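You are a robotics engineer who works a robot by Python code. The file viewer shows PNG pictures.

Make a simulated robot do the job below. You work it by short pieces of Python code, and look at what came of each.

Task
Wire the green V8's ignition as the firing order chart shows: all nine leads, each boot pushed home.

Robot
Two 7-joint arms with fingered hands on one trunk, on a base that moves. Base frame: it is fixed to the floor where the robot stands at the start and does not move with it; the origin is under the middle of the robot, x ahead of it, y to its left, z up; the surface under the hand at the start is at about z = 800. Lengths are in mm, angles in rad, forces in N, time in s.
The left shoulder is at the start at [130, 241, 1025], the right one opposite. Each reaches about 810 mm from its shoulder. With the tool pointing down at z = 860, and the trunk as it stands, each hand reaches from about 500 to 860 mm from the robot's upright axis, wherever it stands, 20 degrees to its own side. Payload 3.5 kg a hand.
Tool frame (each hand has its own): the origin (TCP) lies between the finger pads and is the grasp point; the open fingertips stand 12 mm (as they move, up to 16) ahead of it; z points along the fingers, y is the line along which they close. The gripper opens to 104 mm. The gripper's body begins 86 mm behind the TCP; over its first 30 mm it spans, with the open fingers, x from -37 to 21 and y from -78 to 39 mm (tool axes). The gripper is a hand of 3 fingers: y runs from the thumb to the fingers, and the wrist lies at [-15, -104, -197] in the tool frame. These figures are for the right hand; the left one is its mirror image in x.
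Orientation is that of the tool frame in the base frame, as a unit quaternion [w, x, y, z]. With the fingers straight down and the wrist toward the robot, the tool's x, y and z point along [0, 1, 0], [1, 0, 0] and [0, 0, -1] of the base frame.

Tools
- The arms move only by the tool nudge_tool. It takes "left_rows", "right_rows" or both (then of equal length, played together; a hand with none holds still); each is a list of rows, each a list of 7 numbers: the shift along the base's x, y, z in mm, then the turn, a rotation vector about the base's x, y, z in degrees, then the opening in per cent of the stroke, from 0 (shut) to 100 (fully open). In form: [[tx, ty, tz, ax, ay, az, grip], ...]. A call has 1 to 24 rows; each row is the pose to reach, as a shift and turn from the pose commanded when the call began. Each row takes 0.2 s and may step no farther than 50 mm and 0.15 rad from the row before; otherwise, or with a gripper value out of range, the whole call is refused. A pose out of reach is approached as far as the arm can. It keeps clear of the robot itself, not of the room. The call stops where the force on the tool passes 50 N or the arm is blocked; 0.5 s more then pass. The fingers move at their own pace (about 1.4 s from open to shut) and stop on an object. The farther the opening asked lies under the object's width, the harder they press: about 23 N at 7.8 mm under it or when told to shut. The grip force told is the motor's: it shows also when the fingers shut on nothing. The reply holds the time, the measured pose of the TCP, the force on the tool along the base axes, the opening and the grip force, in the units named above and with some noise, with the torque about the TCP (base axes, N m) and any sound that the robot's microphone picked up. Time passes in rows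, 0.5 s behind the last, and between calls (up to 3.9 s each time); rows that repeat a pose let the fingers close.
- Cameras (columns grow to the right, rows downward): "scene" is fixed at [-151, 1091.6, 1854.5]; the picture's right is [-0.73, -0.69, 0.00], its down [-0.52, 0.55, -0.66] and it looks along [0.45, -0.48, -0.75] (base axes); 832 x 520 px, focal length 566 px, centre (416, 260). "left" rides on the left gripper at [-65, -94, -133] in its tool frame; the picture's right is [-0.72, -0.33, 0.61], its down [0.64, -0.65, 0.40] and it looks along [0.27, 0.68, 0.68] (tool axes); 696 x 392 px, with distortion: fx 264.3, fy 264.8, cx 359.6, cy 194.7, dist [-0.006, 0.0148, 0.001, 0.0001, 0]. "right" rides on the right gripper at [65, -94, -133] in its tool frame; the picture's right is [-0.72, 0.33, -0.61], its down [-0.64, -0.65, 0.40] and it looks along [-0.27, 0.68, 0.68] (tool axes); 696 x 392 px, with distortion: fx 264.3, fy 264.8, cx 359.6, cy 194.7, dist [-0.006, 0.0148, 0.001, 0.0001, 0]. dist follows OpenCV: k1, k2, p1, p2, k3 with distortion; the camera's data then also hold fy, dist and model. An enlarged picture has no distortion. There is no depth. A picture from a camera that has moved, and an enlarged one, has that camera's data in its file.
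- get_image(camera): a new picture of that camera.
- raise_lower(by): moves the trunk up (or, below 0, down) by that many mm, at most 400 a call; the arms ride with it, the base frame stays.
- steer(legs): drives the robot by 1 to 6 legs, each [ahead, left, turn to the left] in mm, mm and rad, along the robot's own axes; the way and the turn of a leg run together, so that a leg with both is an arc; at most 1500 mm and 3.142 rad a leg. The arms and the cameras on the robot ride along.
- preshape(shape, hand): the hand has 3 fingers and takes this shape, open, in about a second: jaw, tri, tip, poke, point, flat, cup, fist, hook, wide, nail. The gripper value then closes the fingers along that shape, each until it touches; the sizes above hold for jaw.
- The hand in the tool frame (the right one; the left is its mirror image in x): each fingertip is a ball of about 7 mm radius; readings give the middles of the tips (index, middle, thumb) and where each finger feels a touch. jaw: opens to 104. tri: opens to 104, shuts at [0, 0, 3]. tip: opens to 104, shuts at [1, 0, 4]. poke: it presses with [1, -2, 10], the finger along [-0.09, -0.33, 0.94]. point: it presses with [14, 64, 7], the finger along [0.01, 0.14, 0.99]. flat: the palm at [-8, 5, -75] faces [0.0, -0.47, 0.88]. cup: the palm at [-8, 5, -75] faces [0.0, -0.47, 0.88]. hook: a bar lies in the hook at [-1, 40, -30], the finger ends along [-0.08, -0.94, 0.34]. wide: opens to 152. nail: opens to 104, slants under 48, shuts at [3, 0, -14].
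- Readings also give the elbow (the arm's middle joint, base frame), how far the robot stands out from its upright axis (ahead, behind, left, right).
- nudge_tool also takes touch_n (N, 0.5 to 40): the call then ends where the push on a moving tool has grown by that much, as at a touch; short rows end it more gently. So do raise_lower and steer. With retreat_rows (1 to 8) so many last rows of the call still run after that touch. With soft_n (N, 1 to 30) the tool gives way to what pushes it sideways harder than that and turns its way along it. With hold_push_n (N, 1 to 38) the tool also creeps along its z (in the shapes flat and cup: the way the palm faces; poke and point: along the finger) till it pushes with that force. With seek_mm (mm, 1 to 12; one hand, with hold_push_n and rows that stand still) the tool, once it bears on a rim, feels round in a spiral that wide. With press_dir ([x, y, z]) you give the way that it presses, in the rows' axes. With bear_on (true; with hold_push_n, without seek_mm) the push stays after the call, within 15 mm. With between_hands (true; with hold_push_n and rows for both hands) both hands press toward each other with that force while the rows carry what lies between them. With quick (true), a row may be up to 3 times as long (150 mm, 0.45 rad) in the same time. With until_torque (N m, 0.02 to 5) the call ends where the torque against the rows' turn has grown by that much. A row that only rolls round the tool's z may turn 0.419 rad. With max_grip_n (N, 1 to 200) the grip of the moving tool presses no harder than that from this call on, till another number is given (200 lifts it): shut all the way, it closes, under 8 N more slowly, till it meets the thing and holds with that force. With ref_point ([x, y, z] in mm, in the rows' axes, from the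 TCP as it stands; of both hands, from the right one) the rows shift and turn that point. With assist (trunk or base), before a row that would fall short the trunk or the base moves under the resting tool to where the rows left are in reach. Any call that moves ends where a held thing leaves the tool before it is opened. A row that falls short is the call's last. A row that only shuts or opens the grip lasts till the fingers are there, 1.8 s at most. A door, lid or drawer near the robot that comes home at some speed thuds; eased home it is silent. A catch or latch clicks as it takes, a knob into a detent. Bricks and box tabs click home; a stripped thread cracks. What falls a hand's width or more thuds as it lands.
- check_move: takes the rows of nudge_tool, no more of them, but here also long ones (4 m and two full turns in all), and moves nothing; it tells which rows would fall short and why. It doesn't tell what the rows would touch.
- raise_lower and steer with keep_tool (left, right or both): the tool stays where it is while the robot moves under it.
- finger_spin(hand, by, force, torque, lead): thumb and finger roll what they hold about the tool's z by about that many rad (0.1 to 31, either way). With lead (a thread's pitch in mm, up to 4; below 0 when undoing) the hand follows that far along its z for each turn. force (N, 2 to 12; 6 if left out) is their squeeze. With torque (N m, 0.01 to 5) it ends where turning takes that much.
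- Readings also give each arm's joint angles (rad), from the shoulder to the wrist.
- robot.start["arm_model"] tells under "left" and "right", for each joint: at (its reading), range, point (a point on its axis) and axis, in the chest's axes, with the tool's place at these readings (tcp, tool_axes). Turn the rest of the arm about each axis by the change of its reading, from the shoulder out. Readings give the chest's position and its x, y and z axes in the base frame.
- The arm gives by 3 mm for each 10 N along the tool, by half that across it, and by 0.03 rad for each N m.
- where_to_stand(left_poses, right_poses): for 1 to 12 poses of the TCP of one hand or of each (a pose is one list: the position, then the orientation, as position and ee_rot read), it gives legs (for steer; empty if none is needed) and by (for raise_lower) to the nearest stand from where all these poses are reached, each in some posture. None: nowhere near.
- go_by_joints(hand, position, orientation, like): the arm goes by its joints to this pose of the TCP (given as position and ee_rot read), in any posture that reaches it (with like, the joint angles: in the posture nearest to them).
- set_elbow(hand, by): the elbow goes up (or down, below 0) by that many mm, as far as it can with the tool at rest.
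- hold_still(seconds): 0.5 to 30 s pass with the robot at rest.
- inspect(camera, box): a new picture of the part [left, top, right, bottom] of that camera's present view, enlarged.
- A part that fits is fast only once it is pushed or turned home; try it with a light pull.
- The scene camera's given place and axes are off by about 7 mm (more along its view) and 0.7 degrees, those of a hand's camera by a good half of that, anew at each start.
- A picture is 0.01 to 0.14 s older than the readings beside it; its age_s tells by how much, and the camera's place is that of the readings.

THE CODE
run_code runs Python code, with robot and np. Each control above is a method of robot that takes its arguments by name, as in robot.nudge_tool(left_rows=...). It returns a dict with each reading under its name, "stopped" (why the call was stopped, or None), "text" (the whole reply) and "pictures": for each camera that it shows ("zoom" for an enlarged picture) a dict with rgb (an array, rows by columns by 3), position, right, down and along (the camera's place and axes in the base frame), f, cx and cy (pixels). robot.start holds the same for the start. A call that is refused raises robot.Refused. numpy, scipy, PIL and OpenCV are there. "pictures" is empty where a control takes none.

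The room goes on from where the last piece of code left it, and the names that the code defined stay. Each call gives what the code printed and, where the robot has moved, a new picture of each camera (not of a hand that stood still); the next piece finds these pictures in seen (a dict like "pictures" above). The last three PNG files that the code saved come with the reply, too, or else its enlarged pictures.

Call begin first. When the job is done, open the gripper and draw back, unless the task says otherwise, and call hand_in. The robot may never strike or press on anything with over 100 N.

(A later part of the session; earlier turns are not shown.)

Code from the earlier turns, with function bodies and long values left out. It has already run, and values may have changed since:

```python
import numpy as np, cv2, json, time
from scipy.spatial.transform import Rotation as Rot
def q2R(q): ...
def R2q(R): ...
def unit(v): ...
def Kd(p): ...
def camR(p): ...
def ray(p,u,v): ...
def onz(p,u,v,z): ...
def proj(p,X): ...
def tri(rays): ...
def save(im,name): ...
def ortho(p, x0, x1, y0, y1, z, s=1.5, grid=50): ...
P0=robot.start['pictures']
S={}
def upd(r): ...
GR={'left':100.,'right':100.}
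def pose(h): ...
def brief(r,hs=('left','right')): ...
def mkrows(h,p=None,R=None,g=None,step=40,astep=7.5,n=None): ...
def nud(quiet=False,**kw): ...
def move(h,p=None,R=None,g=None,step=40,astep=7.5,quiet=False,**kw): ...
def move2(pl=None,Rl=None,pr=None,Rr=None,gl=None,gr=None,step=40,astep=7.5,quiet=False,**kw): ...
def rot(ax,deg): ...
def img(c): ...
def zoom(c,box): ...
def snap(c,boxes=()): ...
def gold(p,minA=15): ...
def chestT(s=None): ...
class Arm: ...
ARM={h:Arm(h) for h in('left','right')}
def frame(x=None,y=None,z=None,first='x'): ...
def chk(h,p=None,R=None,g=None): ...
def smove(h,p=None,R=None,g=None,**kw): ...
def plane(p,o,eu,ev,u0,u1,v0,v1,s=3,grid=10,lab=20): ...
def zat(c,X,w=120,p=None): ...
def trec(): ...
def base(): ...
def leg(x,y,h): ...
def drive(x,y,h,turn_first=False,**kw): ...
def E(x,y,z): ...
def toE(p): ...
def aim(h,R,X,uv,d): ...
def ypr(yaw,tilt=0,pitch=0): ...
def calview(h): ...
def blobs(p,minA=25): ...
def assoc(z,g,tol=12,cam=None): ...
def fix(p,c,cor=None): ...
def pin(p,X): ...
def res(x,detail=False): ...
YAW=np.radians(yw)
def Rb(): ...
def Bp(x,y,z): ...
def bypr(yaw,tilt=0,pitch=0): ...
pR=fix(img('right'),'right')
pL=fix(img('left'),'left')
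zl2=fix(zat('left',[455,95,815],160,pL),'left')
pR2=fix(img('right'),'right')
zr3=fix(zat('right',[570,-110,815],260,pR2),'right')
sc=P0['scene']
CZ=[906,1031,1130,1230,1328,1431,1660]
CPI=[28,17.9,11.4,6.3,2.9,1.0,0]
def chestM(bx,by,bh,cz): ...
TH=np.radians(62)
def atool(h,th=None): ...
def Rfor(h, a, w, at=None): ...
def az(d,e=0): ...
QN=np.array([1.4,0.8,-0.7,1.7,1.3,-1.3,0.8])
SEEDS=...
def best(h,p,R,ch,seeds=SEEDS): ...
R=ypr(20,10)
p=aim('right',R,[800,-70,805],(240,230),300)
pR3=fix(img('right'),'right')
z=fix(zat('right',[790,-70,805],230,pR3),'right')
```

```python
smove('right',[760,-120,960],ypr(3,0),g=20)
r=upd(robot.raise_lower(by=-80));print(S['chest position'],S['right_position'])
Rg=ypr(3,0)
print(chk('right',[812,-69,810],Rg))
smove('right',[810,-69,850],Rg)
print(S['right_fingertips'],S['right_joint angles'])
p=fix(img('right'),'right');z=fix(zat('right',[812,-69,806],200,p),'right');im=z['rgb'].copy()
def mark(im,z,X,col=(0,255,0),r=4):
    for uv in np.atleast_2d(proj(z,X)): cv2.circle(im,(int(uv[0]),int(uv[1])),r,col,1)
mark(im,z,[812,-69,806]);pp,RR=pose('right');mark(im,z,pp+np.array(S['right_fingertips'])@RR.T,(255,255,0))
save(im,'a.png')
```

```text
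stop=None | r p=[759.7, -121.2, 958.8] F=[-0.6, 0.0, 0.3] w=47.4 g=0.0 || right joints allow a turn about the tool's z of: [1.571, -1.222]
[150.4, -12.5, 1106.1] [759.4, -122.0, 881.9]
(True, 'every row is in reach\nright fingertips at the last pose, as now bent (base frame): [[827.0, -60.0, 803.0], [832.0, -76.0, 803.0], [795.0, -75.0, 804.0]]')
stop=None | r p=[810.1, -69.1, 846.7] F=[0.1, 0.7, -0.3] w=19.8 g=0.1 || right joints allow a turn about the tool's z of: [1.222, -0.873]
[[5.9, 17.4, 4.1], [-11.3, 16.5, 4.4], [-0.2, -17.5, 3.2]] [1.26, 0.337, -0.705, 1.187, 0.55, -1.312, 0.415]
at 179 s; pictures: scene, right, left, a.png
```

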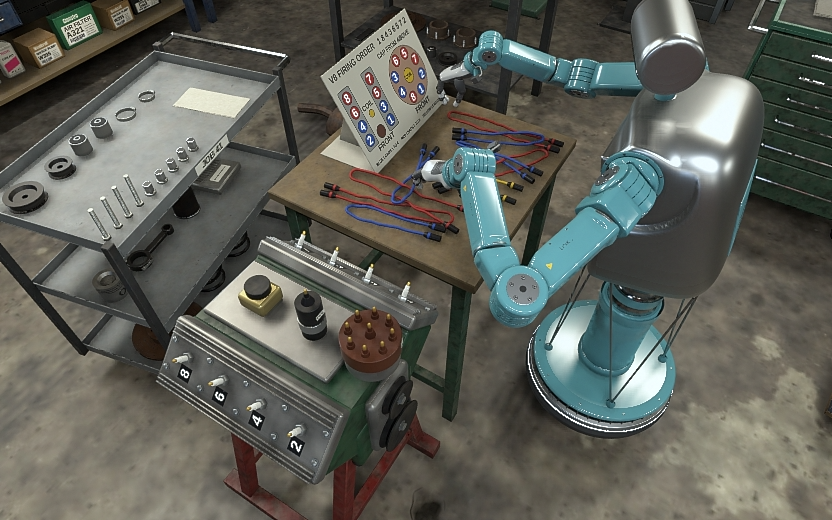

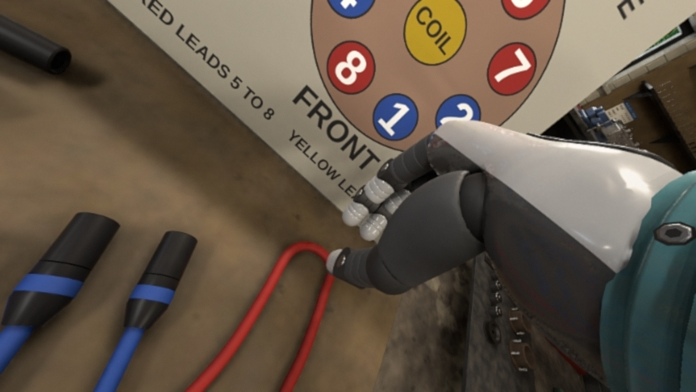

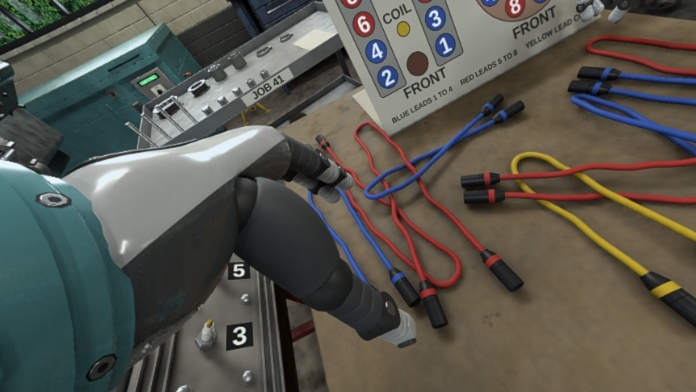

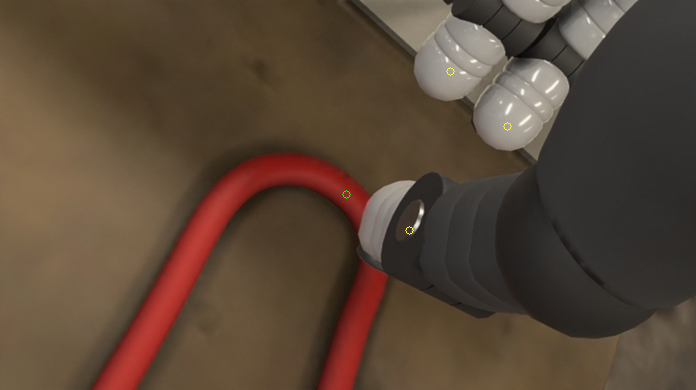

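```python
move('right',[811,-68,825],Rg)
r=move('right',[811,-68,806],Rg,step=4,touch_n=3)
print(r['text'])
```

```text
stop=None | r p=[810.8, -67.1, 824.0] F=[-0.5, 0.4, 0.0] w=19.8 g=0.0 || right joints allow a turn about the tool's z of: [1.222, -0.873]
stop=stopped in row 5 (right hand): the force on the tool changed by as much as was asked; the commanded pose now lies on the row's line, as far along as the tool got | r p=[811.9, -69.2, 811.2] F=[0.5, 0.1, 1.0] w=19.8 g=0.1 || right joints allow a turn about the tool's z of: [1.047, -0.873] / stopped in row 5 (right hand): the force on the tool changed by as much as was asked; the commanded pose now lies on the row's line, as far along as the tool got
time_s: 183.3
left_position: [483.2, 329.9, 947.7]
left_ee_rot: [0.136, 0.617, 0.768, -0.107]
left_contact_force: [0.0, 0.1, 0.5]
left_wrist_torque: [0.04, 0.01, 0.01]
left_grip_width: 94.5
left_grip_force: 0.1
left_shape: jaw
left_fingertips: [[-6.3, 58.4, 3.1], [10.6, 58.5, 4.1], [0.8, -59.5, 0.7]]
left_joint angles: [0.88, 1.29, -0.445, 2.29, 1.243, -1.23, 0.99]
left_elbow: [133.0, 520.7, 1041.5]
right_position: [811.9, -69.2, 811.2]
right_ee_rot: [-0.002, 0.607, 0.795, 0.0]
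right_contact_force: [0.5, 0.1, 1.0]
right_wrist_torque: [-0.02, -0.02, 0.04]
right_grip_width: 19.8
right_grip_force: 0.1
right_shape: jaw
right_fingertips: [[5.9, 17.4, 4.1], [-11.3, 16.5, 4.4], [-0.2, -17.5, 3.2]]
right_touch: [[9.6, 17.4, 11.4], -, -]
right_joint angles: [1.213, 0.323, -0.707, 1.134, 0.525, -1.232, 0.414]
right_elbow: [486.3, -262.7, 960.5]
right joints allow a turn about the tool's z of: [1.047, -0.873]
trunk travel left (down, up): [-200.0, 554.0]
robot x, y, heading: [76.1, -30.2, 0.216]
stands out: [770.0, 240.0, 600.0, 394.0]
chest position: [150.0, -12.2, 1106.4]
chest axes: [[0.953, 0.2071, -0.2213], [-0.2123, 0.9772, 0.0], [0.2163, 0.047, 0.9752]]
stopped in row 5 (right hand): the force on the tool changed by as much as was asked; the commanded pose now lies on the row's line, as far along as the tool got
at 183 s; pictures: scene, right
```

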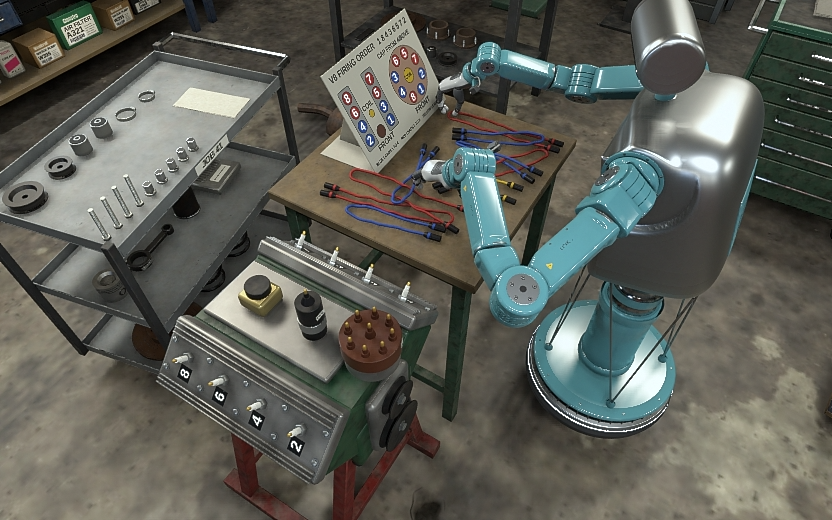

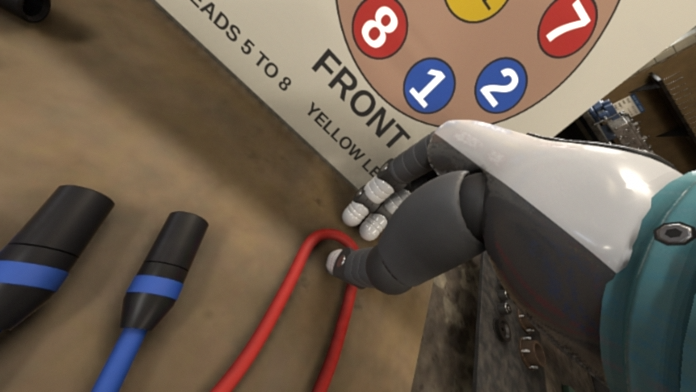

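```python
def grip(h,g,n=1,**kw):
    r=nud(**{h+'_rows':[[0,0,0,0,0,0,g]]*n},**kw);print(S[h+'_fingertips'],r.get(h+'_touch'));return r
def rel(h,d,rv=(0,0,0),n=None,g=None,step=20,**kw):
    d=np.array(d,float);rv=np.array(rv,float)
    n=n or max(1,int(np.ceil(max(np.linalg.norm(d)/step,np.linalg.norm(rv)/6))))
    g=GR[h] if g is None else g
    return nud(**{h+'_rows':[[*map(float,d*(i+1)/n),*map(float,rv*(i+1)/n),float(g)] for i in range(n)]},**kw)
grip('right',0,2,max_grip_n=15)
r=rel('right',[-10,-5,40],step=8);print(r.get('right_touch'))
```

```text
stop=None | r p=[812.7, -68.1, 814.8] F=[3.0, 0.2, 2.5] w=0.1 g=15.1 || right joints allow a turn about the tool's z of: [1.047, -0.873]
[[6.7, 5.2, 4.8], [-10.6, 5.0, 5.1], [0.0, -7.4, 5.8]] None
stop=None | r p=[801.3, -74.1, 852.8] F=[0.0, -0.5, -1.1] w=0.1 g=15.0 || right joints allow a turn about the tool's z of: [1.222, -1.047]
None
at 189 s; pictures: scene, right
```

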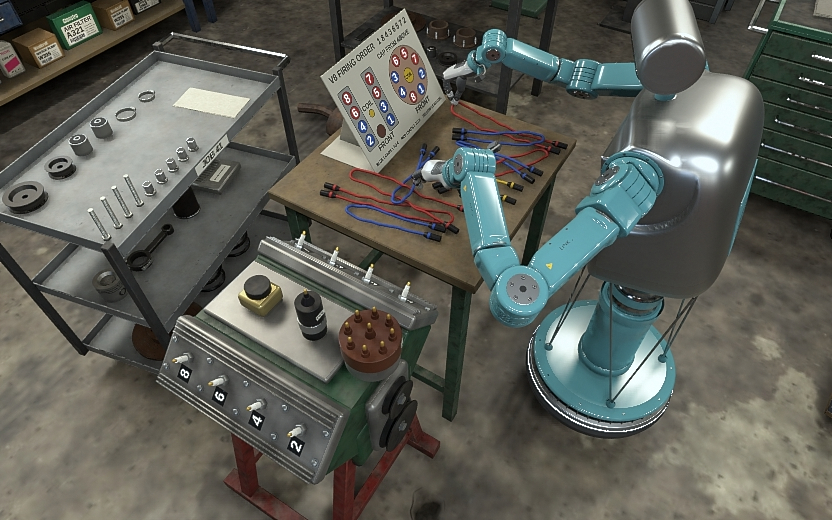

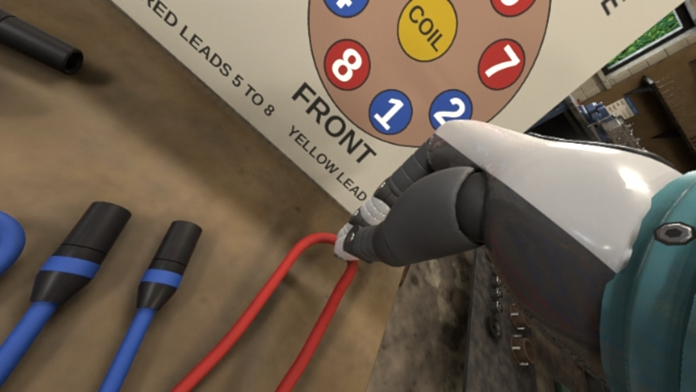

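```python
grip('right',20,2)
p=fix(img('right'),'right');z=fix(zat('right',[812,-69,803],200,p),'right')
save(ortho(z,760,860,-120,-20,805,s=5,grid=10),'a.png')
move('right',[811,-68,822],Rg)
r=move('right',[811,-68,806],Rg,step=4,touch_n=3)
r=nud(right_rows=[[0,0,0,0,0,0,20]]*2+[[0,0,0,0,0,0,g] for g in (16,12,8,4,0,0)],hold_push_n=5,max_grip_n=7);print(S['right_fingertips'],r.get('right_touch'))
p=fix(img('right'),'right');z=fix(zat('right',[812,-69,803],140,p),'right');save(z['rgb'],'b.png')
```

```text
stop=None | r p=[801.4, -74.3, 852.9] F=[0.5, -0.1, 0.1] w=22.8 g=0.0 || right joints allow a turn about the tool's z of: [1.222, -1.047]
[[5.7, 17.3, 4.2], [-11.3, 17.9, 3.3], [0.9, -19.0, 1.7]] None
stop=None | r p=[810.9, -68.8, 820.0] F=[0.1, -0.5, 0.0] w=22.9 g=0.0 || right joints allow a turn about the tool's z of: [1.222, -0.873]
stop=stopped in row 4 (right hand): the force on the tool changed by as much as was asked; the commanded pose now lies on the row's line, as far along as the tool got | r p=[810.8, -67.6, 811.6] F=[0.8, 0.2, -0.8] w=18.5 g=7.0 || right joints allow a turn about the tool's z of: [1.047, -0.873] / stopped in row 4 (right hand): the force on the tool changed by as much as was asked; the commanded pose now lies on the row's line, as far along as the tool got
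stop=stopped in row 4 (right hand): the held thing left the tool; the commanded pose is now the measured one | r p=[812.7, -67.9, 811.8] F=[-0.4, -0.6, -0.1] w=13.3 g=7.3 || right joints allow a turn about the tool's z of: [1.222, -0.873] / stopped in row 4 (right hand): the held thing left the tool; the commanded pose is now the measured one
[[6.9, 9.3, 2.4], [-11.1, 11.8, 2.6], [1.1, -7.0, 1.3]] None
at 197 s; pictures: scene, right, a.png, b.png
```

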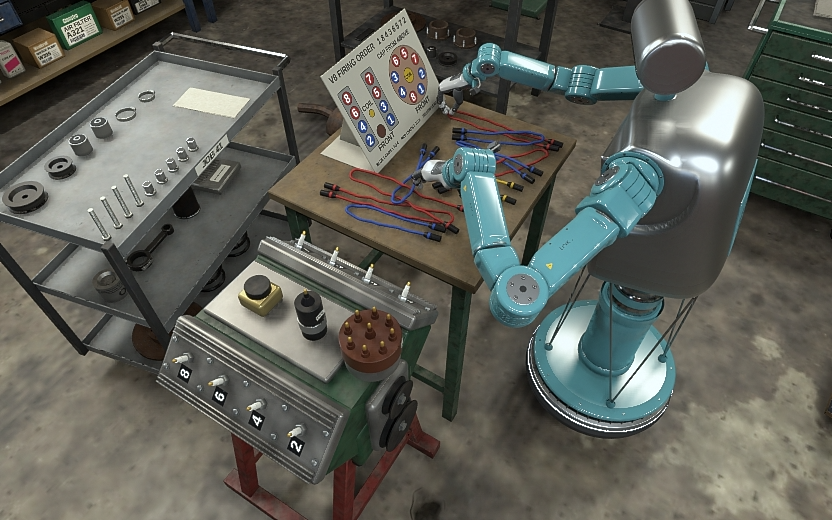

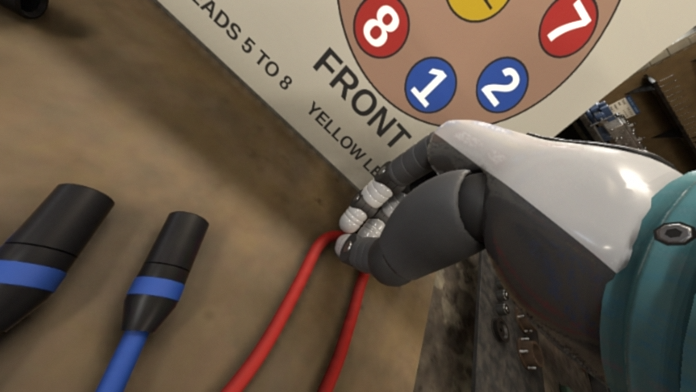

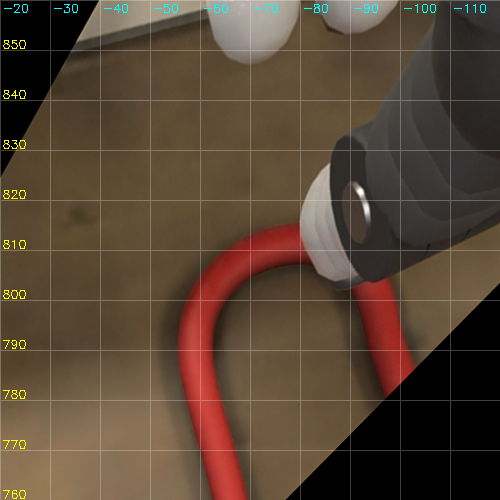

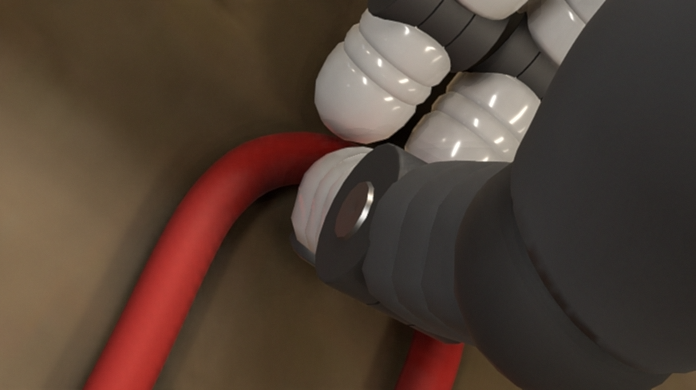

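```python
rel('right',[0,0,0],g=28,n=3)
rel('right',[-30,0,60])
upd(robot.preshape(shape='tip',hand='right'));grip('right',20,2,max_grip_n=12)
p=fix(img('right'),'right');z=fix(zat('right',[812,-69,803],200,p),'right')
save(ortho(z,760,860,-120,-20,805,s=5,grid=10),'a.png')
```

```text
stop=None | r p=[812.8, -67.8, 811.7] F=[1.3, 0.2, 1.0] w=28.3 g=0.0 || right joints allow a turn about the tool's z of: [1.222, -0.873]
stop=None | r p=[781.9, -69.0, 871.3] F=[0.4, 0.0, 0.6] w=28.6 g=0.0 || right joints allow a turn about the tool's z of: [1.396, -1.222]
stop=None | r p=[781.7, -68.9, 871.4] F=[0.4, 0.0, 0.5] w=19.7 g=0.1 || right joints allow a turn about the tool's z of: [1.396, -1.222]
[[-0.2, 17.2, 4.2], [-6.9, -4.4, -47.0], [-0.8, -18.7, 3.6]] None
at 205 s; pictures: scene, right, a.png
```

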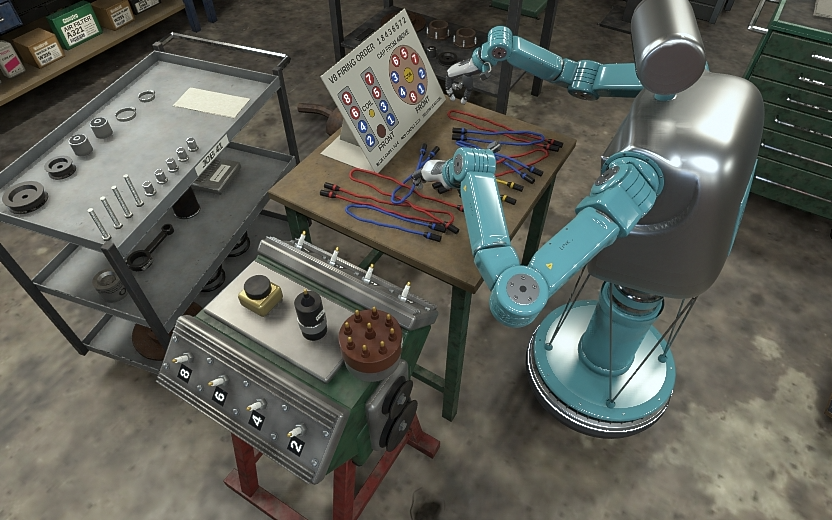

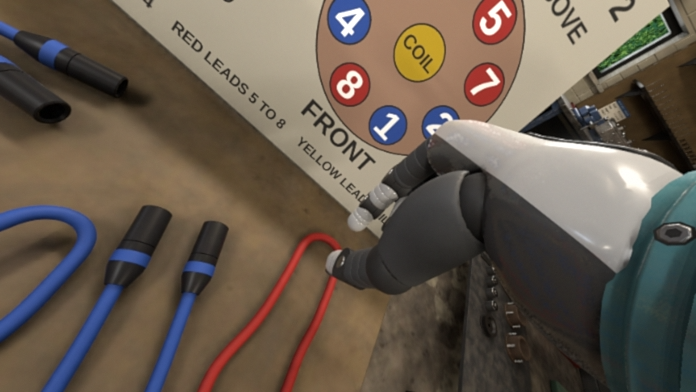

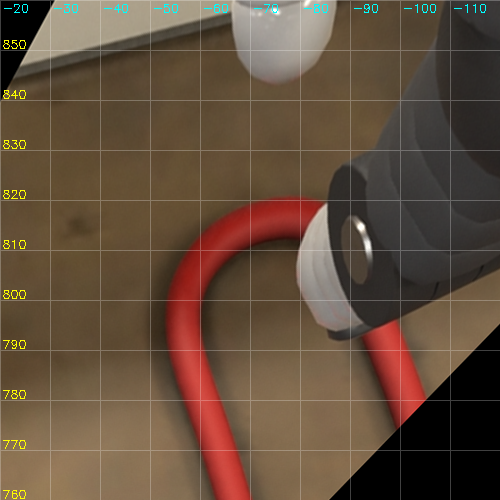

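```python
move('right',[815,-72,840],Rg,quiet=True);move('right',[815,-72,820],Rg)
r=move('right',[815,-72,806],Rg,step=4,touch_n=3);print(r.get('right_touch'))
r=nud(right_rows=[[0,0,0,0,0,0,20]]*3,hold_push_n=3);print(S['right_fingertips'],r.get('right_touch'))
r=nud(right_rows=[[0,0,0,0,0,0,0]]*6,hold_push_n=3,max_grip_n=12);print(S['right_fingertips'],r.get('right_touch'))
r=rel('right',[-8,0,32],step=8);print(S['right_fingertips'],r.get('right_touch'))
p=fix(img('right'),'right');z=fix(zat('right',pose('right')[0],140,p),'right');save(z['rgb'],'b.png')
```

```text
stop=None | r p=[815.1, -71.8, 820.1] F=[-1.0, 0.1, 0.8] w=19.0 g=0.2 || right joints allow a turn about the tool's z of: [1.222, -0.873]
stop=stopped in row 4 (right hand): the force on the tool changed by as much as was asked; the commanded pose now lies on the row's line, as far along as the tool got | r p=[814.6, -72.0, 812.8] F=[-0.1, 0.3, 0.3] w=19.5 g=0.1 || right joints allow a turn about the tool's z of: [1.222, -0.873] / stopped in row 4 (right hand): the force on the tool changed by as much as was asked; the commanded pose now lies on the row's line, as far along as the tool got
[[3.9, 18.4, 12.8], None, None]
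stop=None | r p=[814.7, -72.0, 812.7] F=[-0.6, -0.1, 2.8] w=19.6 g=0.1 || right joints allow a turn about the tool's z of: [1.047, -0.873]
[[0.3, 17.3, 4.2], [-9.1, -4.0, -47.1], [-0.8, -18.7, 3.6]] [[3.1, 18.8, 13.1], None, [4.1, -21.9, 11.7]]
stop=None | r p=[814.4, -70.1, 814.5] F=[1.7, 1.2, 3.1] w=0.3 g=11.9 || right joints allow a turn about the tool's z of: [1.222, -0.873]
[[1.5, 5.8, 5.5], [-8.8, -3.9, -50.7], [-0.3, -6.9, 4.2]] None
stop=None | r p=[806.0, -71.9, 843.6] F=[0.4, 0.8, 0.1] w=0.3 g=11.9 || right joints allow a turn about the tool's z of: [1.222, -1.047]
[[2.2, 3.7, 3.8], [-8.6, -3.3, -53.2], [-1.9, -4.1, 2.8]] None
at 214 s; pictures: scene, right, b.png
```

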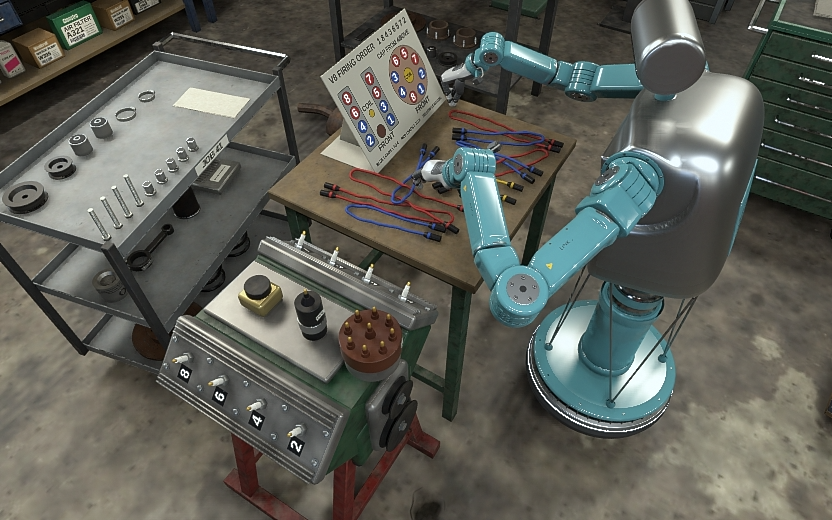

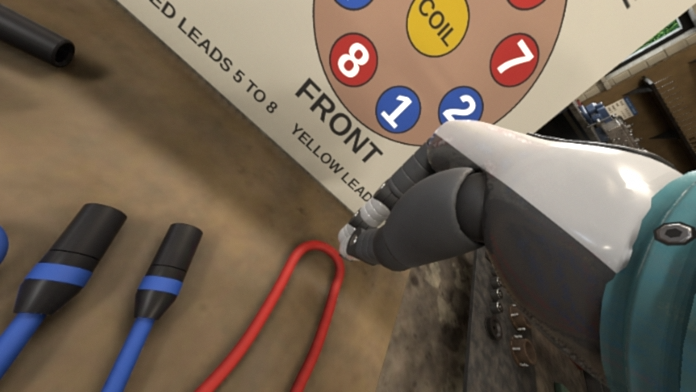

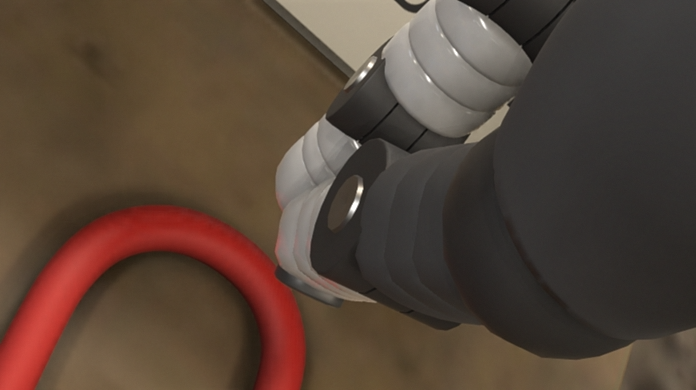

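```python
rel('right',[-25,0,25])
upd(robot.preshape(shape='nail',hand='right'));grip('right',18,3)
p=fix(img('right'),'right');z=fix(zat('right',[812,-69,803],200,p),'right')
save(ortho(z,760,860,-120,-20,805,s=5,grid=10),'a.png')
save(zat('right',pose('right')[0],160,p)['rgb'],'b.png')
```

```text
stop=None | r p=[780.8, -72.0, 869.6] F=[0.2, -0.6, -0.3] w=0.3 g=12.3 || right joints allow a turn about the tool's z of: [1.396, -1.222]
stop=None | r p=[781.1, -71.6, 869.6] F=[-0.5, -0.1, 0.4] w=18.9 g=0.0 || right joints allow a turn about the tool's z of: [1.396, -1.222]
[[2.6, 16.9, -12.9], [-8.8, -3.5, -46.5], [2.8, -16.5, -14.8]] None
at 221 s; pictures: scene, right, a.png, b.png
```

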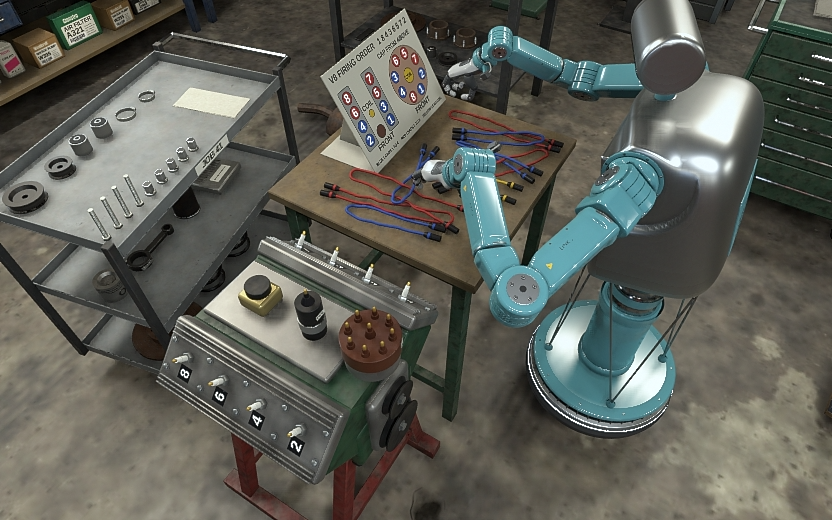

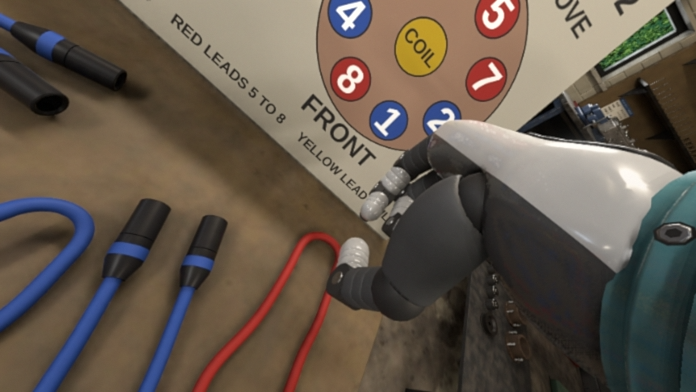

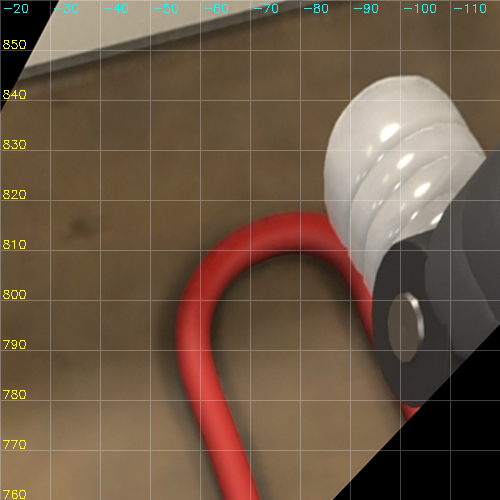

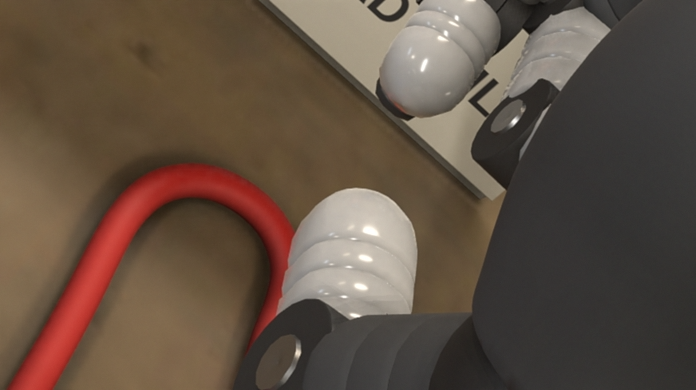

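```python
tp=np.array([811,-76,0])-Rg@[2.7,0,0]
move('right',[tp[0]-6,tp[1],835],Rg,quiet=True);move('right',[tp[0],tp[1],808],Rg,step=6,touch_n=2)
r=move('right',[tp[0],tp[1],788],Rg,step=4,touch_n=3);print(r.get('right_touch'))
r=nud(right_rows=[[0,0,0,0,0,0,GR['right']]]*3,hold_push_n=3);print(S['right_fingertips'],r.get('right_touch'))
r=nud(right_rows=[[0,0,0,0,0,0,0]]*8,hold_push_n=3,max_grip_n=6);print(S['right_fingertips'],r.get('right_touch'))
r=rel('right',[-8,0,32],step=8);print(S['right_fingertips'],r.get('right_touch'))
p=fix(img('right'),'right');z=fix(zat('right',pose('right')[0],140,p),'right');save(z['rgb'],'b.png')
```

```text
stop=None | r p=[812.3, -78.5, 808.5] F=[0.1, -0.4, 0.2] w=18.9 g=0.0 || right joints allow a turn about the tool's z of: [1.222, -0.873]
stop=stopped in row 6 (right hand): the force on the tool changed by as much as was asked; the commanded pose now lies on the row's line, as far along as the tool got | r p=[812.6, -78.3, 794.0] F=[-0.3, 0.9, 1.6] w=19.0 g=0.0 || right joints allow a turn about the tool's z of: [1.222, -0.873] / stopped in row 6 (right hand): the force on the tool changed by as much as was asked; the commanded pose now lies on the row's line, as far along as the tool got
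[[5.7, 12.1, -6.9], None, None]
stop=None | r p=[810.8, -78.4, 792.7] F=[-0.2, 0.9, 3.9] w=18.6 g=0.2 || right joints allow a turn about the tool's z of: [1.222, -0.873]
[[2.7, 16.0, -14.3], [-8.8, -3.5, -46.5], [2.8, -16.5, -14.8]] [[5.9, 12.7, -6.5], None, None]
stop=None | r p=[811.3, -78.5, 793.5] F=[1.7, 1.2, 3.3] w=1.0 g=5.9 || right joints allow a turn about the tool's z of: [1.222, -0.873]
[[3.6, 7.2, -12.5], [-8.5, -2.8, -55.8], [3.1, -9.4, -13.2]] [[7.2, 12.0, -5.7], None, None]
stop=None | r p=[802.0, -79.1, 825.0] F=[-0.4, 0.1, -0.7] w=0.9 g=6.0 || right joints allow a turn about the tool's z of: [1.222, -1.047]
[[3.6, 7.2, -12.5], [-8.7, -2.7, -59.4], [3.1, -9.4, -13.2]] None
at 232 s; pictures: scene, right, b.png
```

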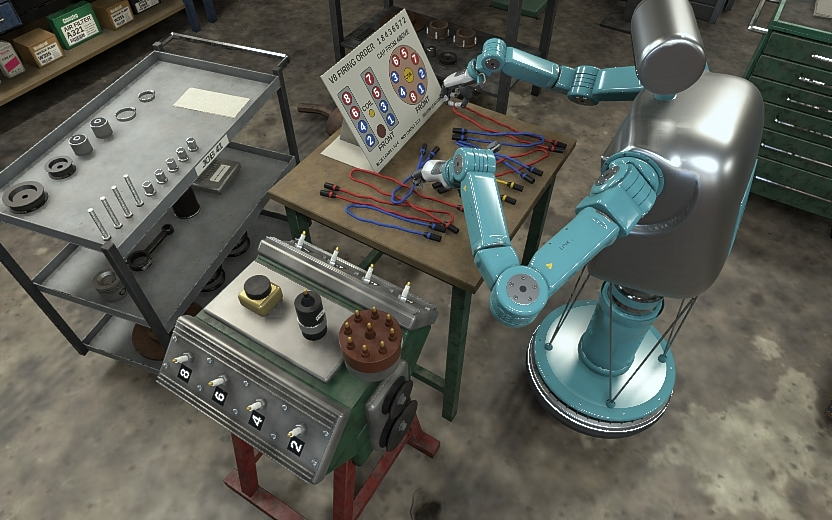

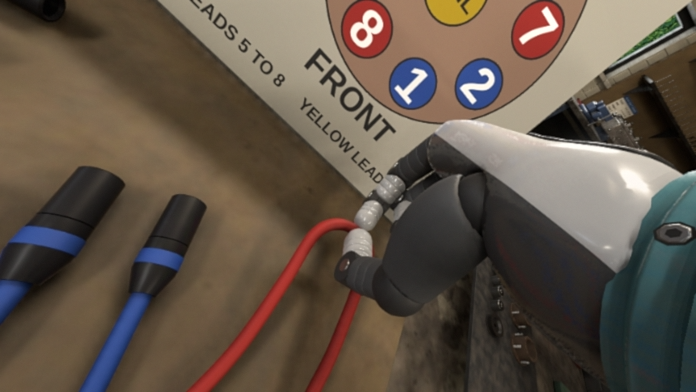

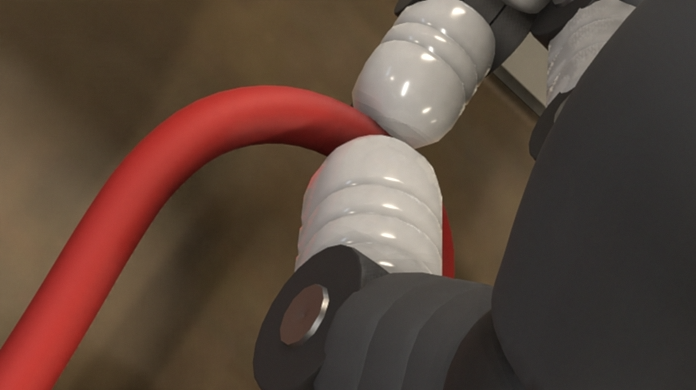

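```python
r=rel('right',[-10,-10,110],step=12);print(S['right_fingertips'],r.get('right_touch'))
def tz(): 
    z=zoom('scene',[380,60,600,230]);return z
save(tz()['rgb'],'a.png')
```

```text
stop=None | r p=[791.9, -88.8, 934.5] F=[0.0, -0.1, -0.4] w=0.5 g=5.7 || right joints allow a turn about the tool's z of: [1.396, -1.222]
[[3.6, 7.2, -12.5], [-8.7, -2.7, -59.4], [3.1, -9.4, -13.2]] None
at 237 s; pictures: scene, right, a.png
```

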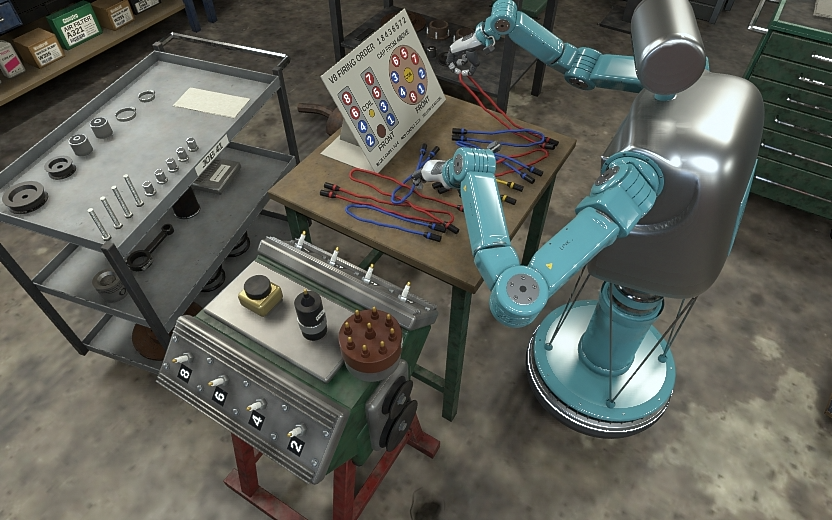

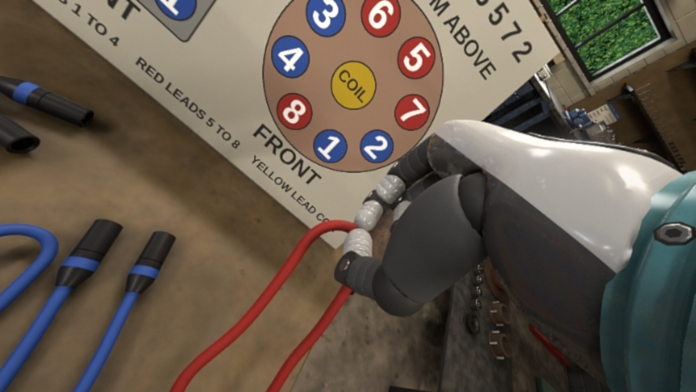

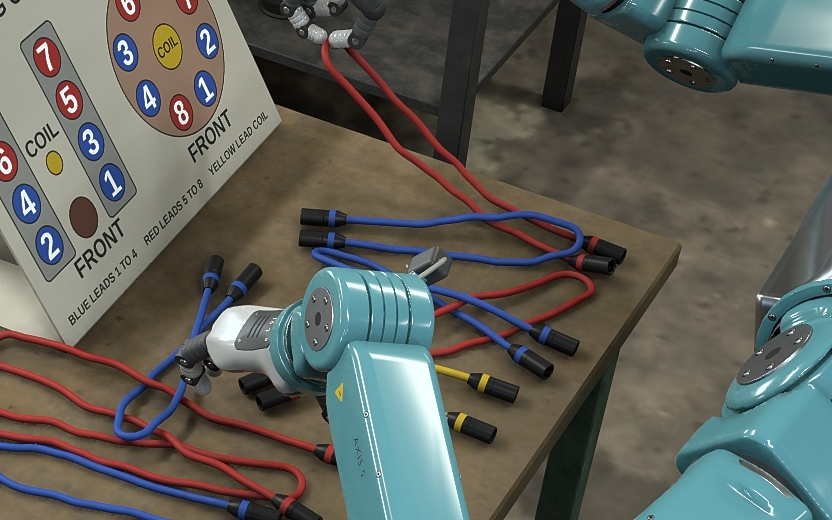

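```python
r=rel('right',[10,-25,110],step=12)
save(tz()['rgb'],'a.png')
r=rel('right',[0,0,50],step=10)
save(zoom('scene',[380,0,600,170])['rgb'],'b.png')
```

```text
stop=None | r p=[803.6, -114.7, 1043.8] F=[-0.4, 0.5, -0.1] w=0.5 g=6.0 || right joints allow a turn about the tool's z of: [1.222, -0.873]
stop=None | r p=[802.6, -115.9, 1094.9] F=[-0.4, -0.9, -0.8] w=0.5 g=5.7 || right joints allow a turn about the tool's z of: [1.222, -0.698]
at 243 s; pictures: scene, right, a.png, b.png
```

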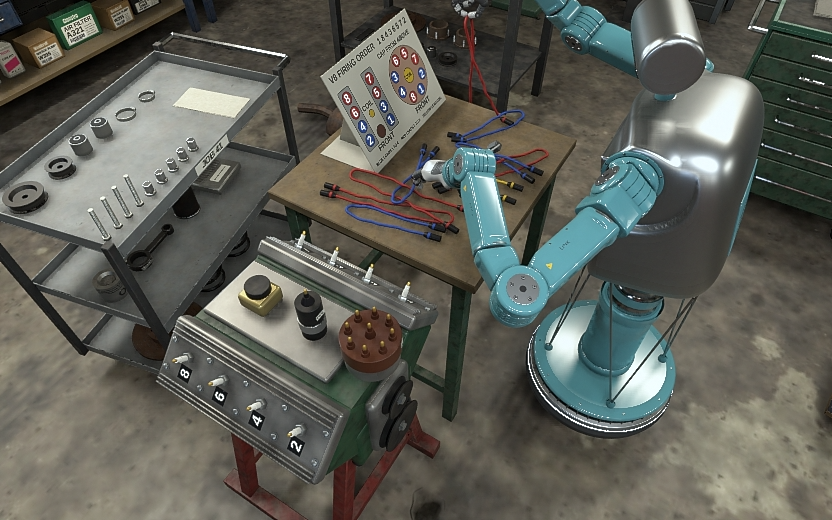

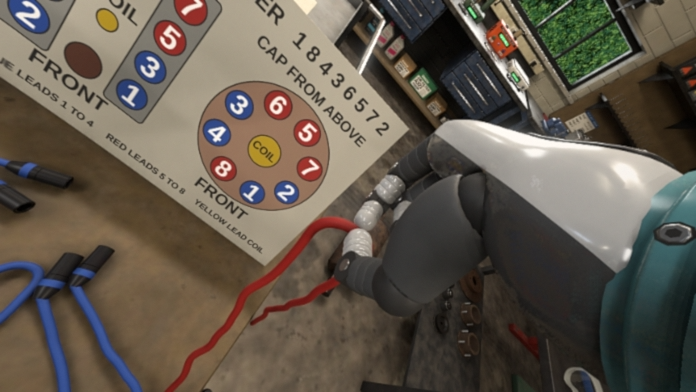

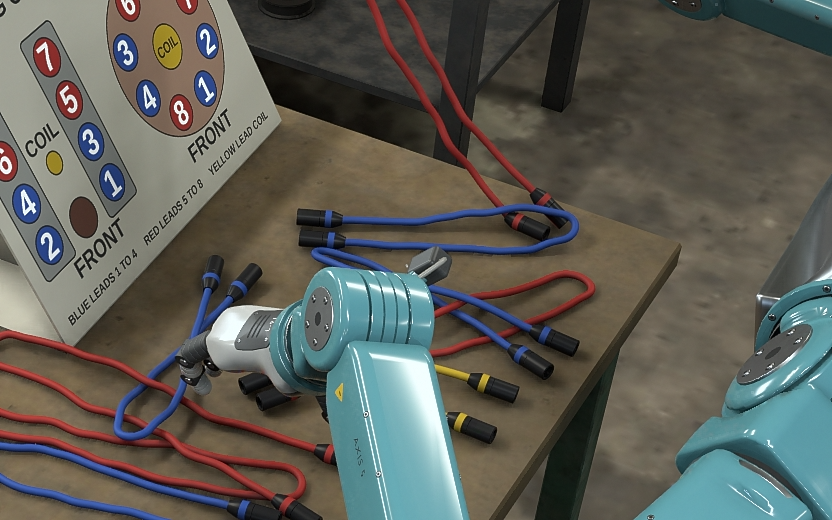

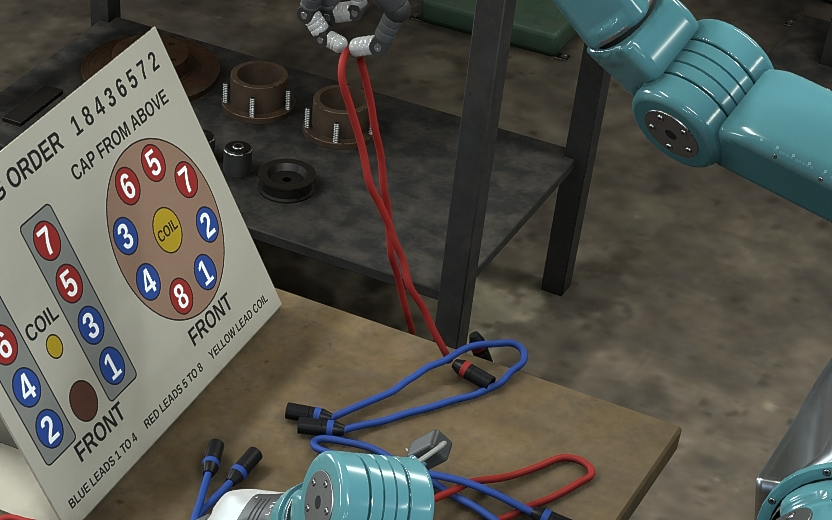

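```python
save(zoom('scene',[450,70,550,140])['rgb'],'a.png')
p=fix(img('left'),'left');save(p['rgb'],'b.png');print(proj(p,[650,-170,810]))
save(zat('left',[680,-150,830],200,p)['rgb'],'c.png')
```

```text
[833.6  34.8]
at 245 s; pictures: a.png, b.png, c.png
```

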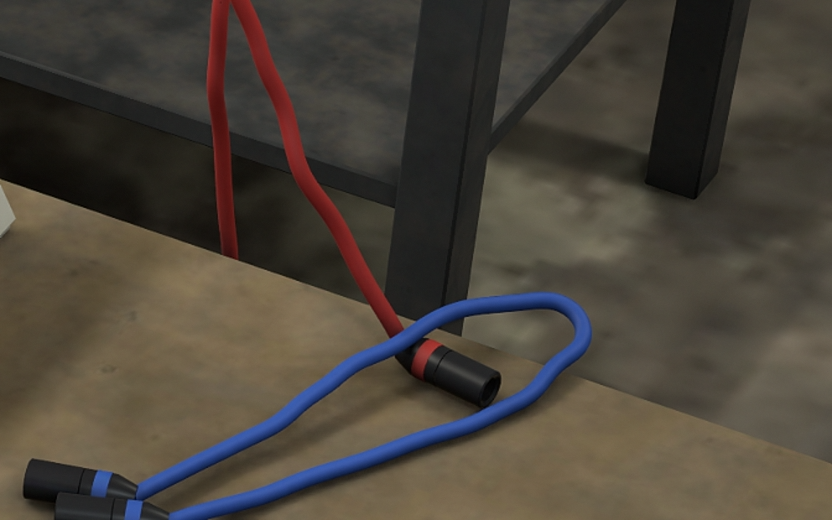

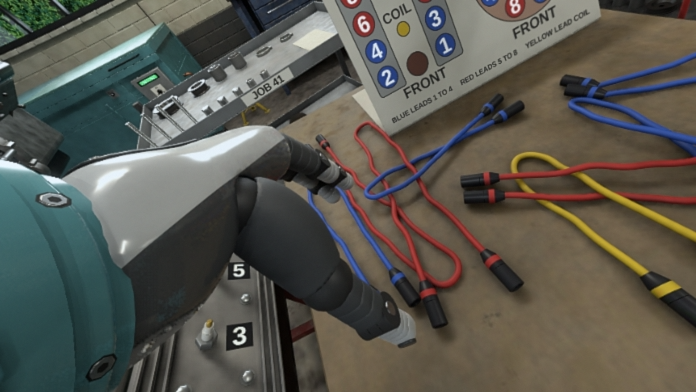

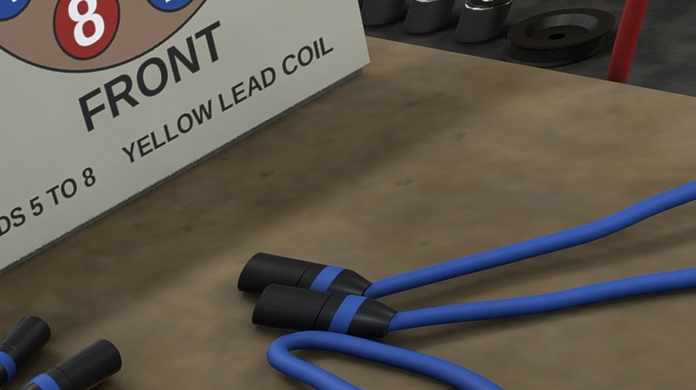

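```python
r=rel('right',[0,50,40],step=8)
save(zoom('scene',[430,50,570,160])['rgb'],'a.png')
r=rel('right',[-5,25,40],step=8)
upd(robot.hold_still(seconds=1))
save(zoom('scene',[430,50,570,160])['rgb'],'b.png')
```

```text
stop=None | r p=[803.7, -64.9, 1134.6] F=[0.3, 0.0, -0.9] w=0.5 g=6.4 || right joints allow a turn about the tool's z of: [0.698, -0.524]
stop=None | r p=[797.6, -39.9, 1174.7] F=[-0.4, 0.0, -0.5] w=0.5 g=5.8 || right joints allow a turn about the tool's z of: [0.349, -0.349]
at 253 s; pictures: scene, right, a.png, b.png
```

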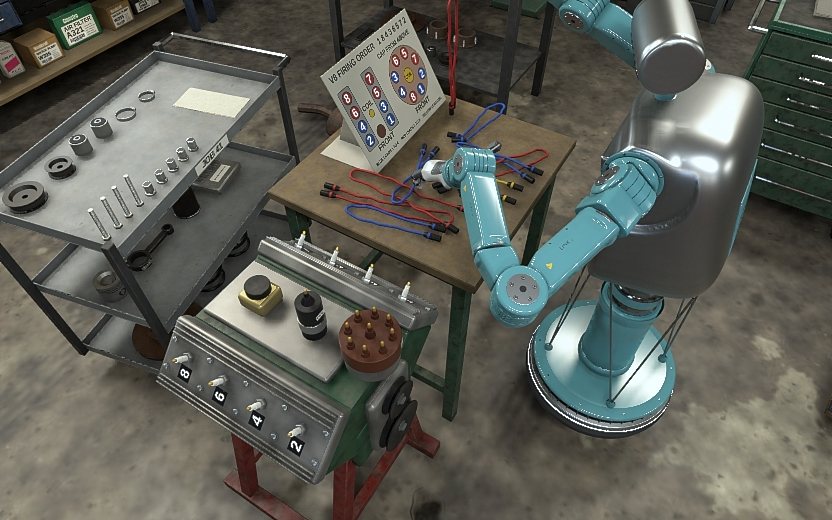

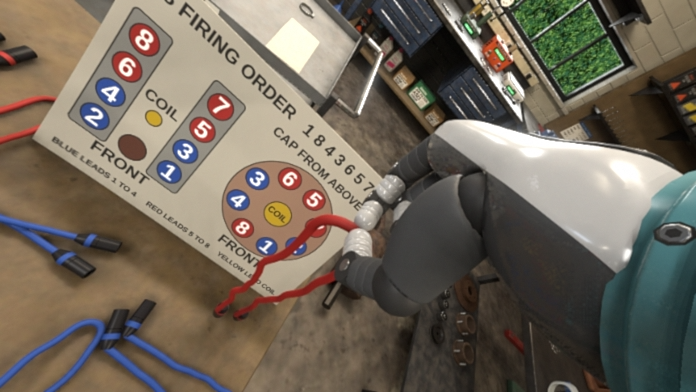

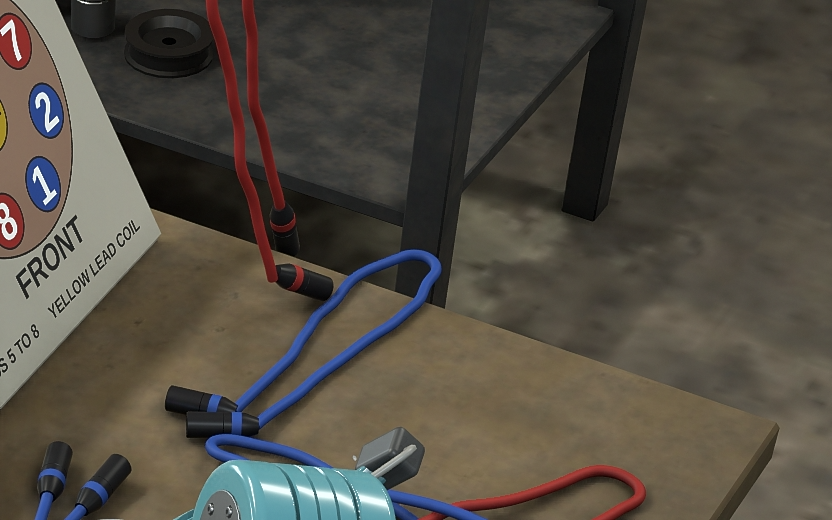

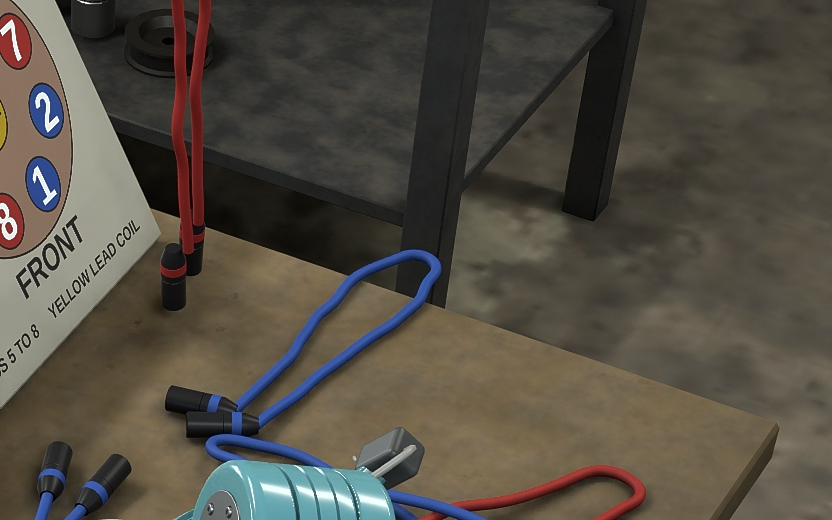

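```python
def path(h,pts,R=None,step=15,**kw):
    p0,R0=pose(h);P=[p0]
    for q in pts:
        q=np.array(q,float);a=P[-1];n=max(1,int(np.ceil(np.linalg.norm(q-a)/step)))
        P+= [a+(q-a)*(i+1)/n for i in range(n)]
    P=P[1:];N=len(P);rvT=np.zeros(3) if R is None else Rot.from_matrix(R@R0.T).as_rotvec()
    for i0 in range(0,N,24):
        pc,Rc=pose(h);rows=[]
        for i in range(i0,min(N,i0+24)):
            Ri=Rot.from_rotvec(rvT*(i+1)/N).as_matrix()@R0
            rv=np.degrees(Rot.from_matrix(Ri@Rc.T).as_rotvec()) if R is not None else np.zeros(3)
            rows.append([*map(float,P[i]-pc),*map(float,rv),float(GR[h])])
        t=robot.check_move(**{h+'_rows':rows})['text']
        if 'fall short' in t: print('NOT MOVED',t.split('\n')[0]);return None
        r=nud(**{h+'_rows':rows},**kw)
        if r['stopped']: break
    return r
move('left',Bp(480,330,1080),bypr(0,-20),quiet=True)
r=upd(robot.raise_lower(by=25))
path('right',[[815,-80,1195]]);upd(robot.hold_still(seconds=2))
arc=[[815,-80,1172],[765,-80,1135]]+[[760-0.15*f-335*np.sin(np.radians(f)),-80,796+335*np.cos(np.radians(f))] for f in (10,20,28)]
path('right',arc,step=12)
save(zoom('scene',[420,40,600,180])['rgb'],'a.png')
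```

```text
stop=None | r p=[809.3, -72.9, 1197.3] F=[0.5, 0.3, -1.0] w=0.5 g=6.4 || right hand out of reach, approached as far as the arm can: row 4 (row 4: the arm is stretched; short by 9.0 mm and 0.0 rad) / right joints allow a turn about the tool's z of: [0.175, 0.0]
stop=None | r p=[597.7, -77.1, 1090.6] F=[0.4, -0.7, 0.2] w=0.5 g=6.0 || right joints allow a turn about the tool's z of: [2.443, -2.618]
at 268 s; pictures: scene, right, left, a.png
```

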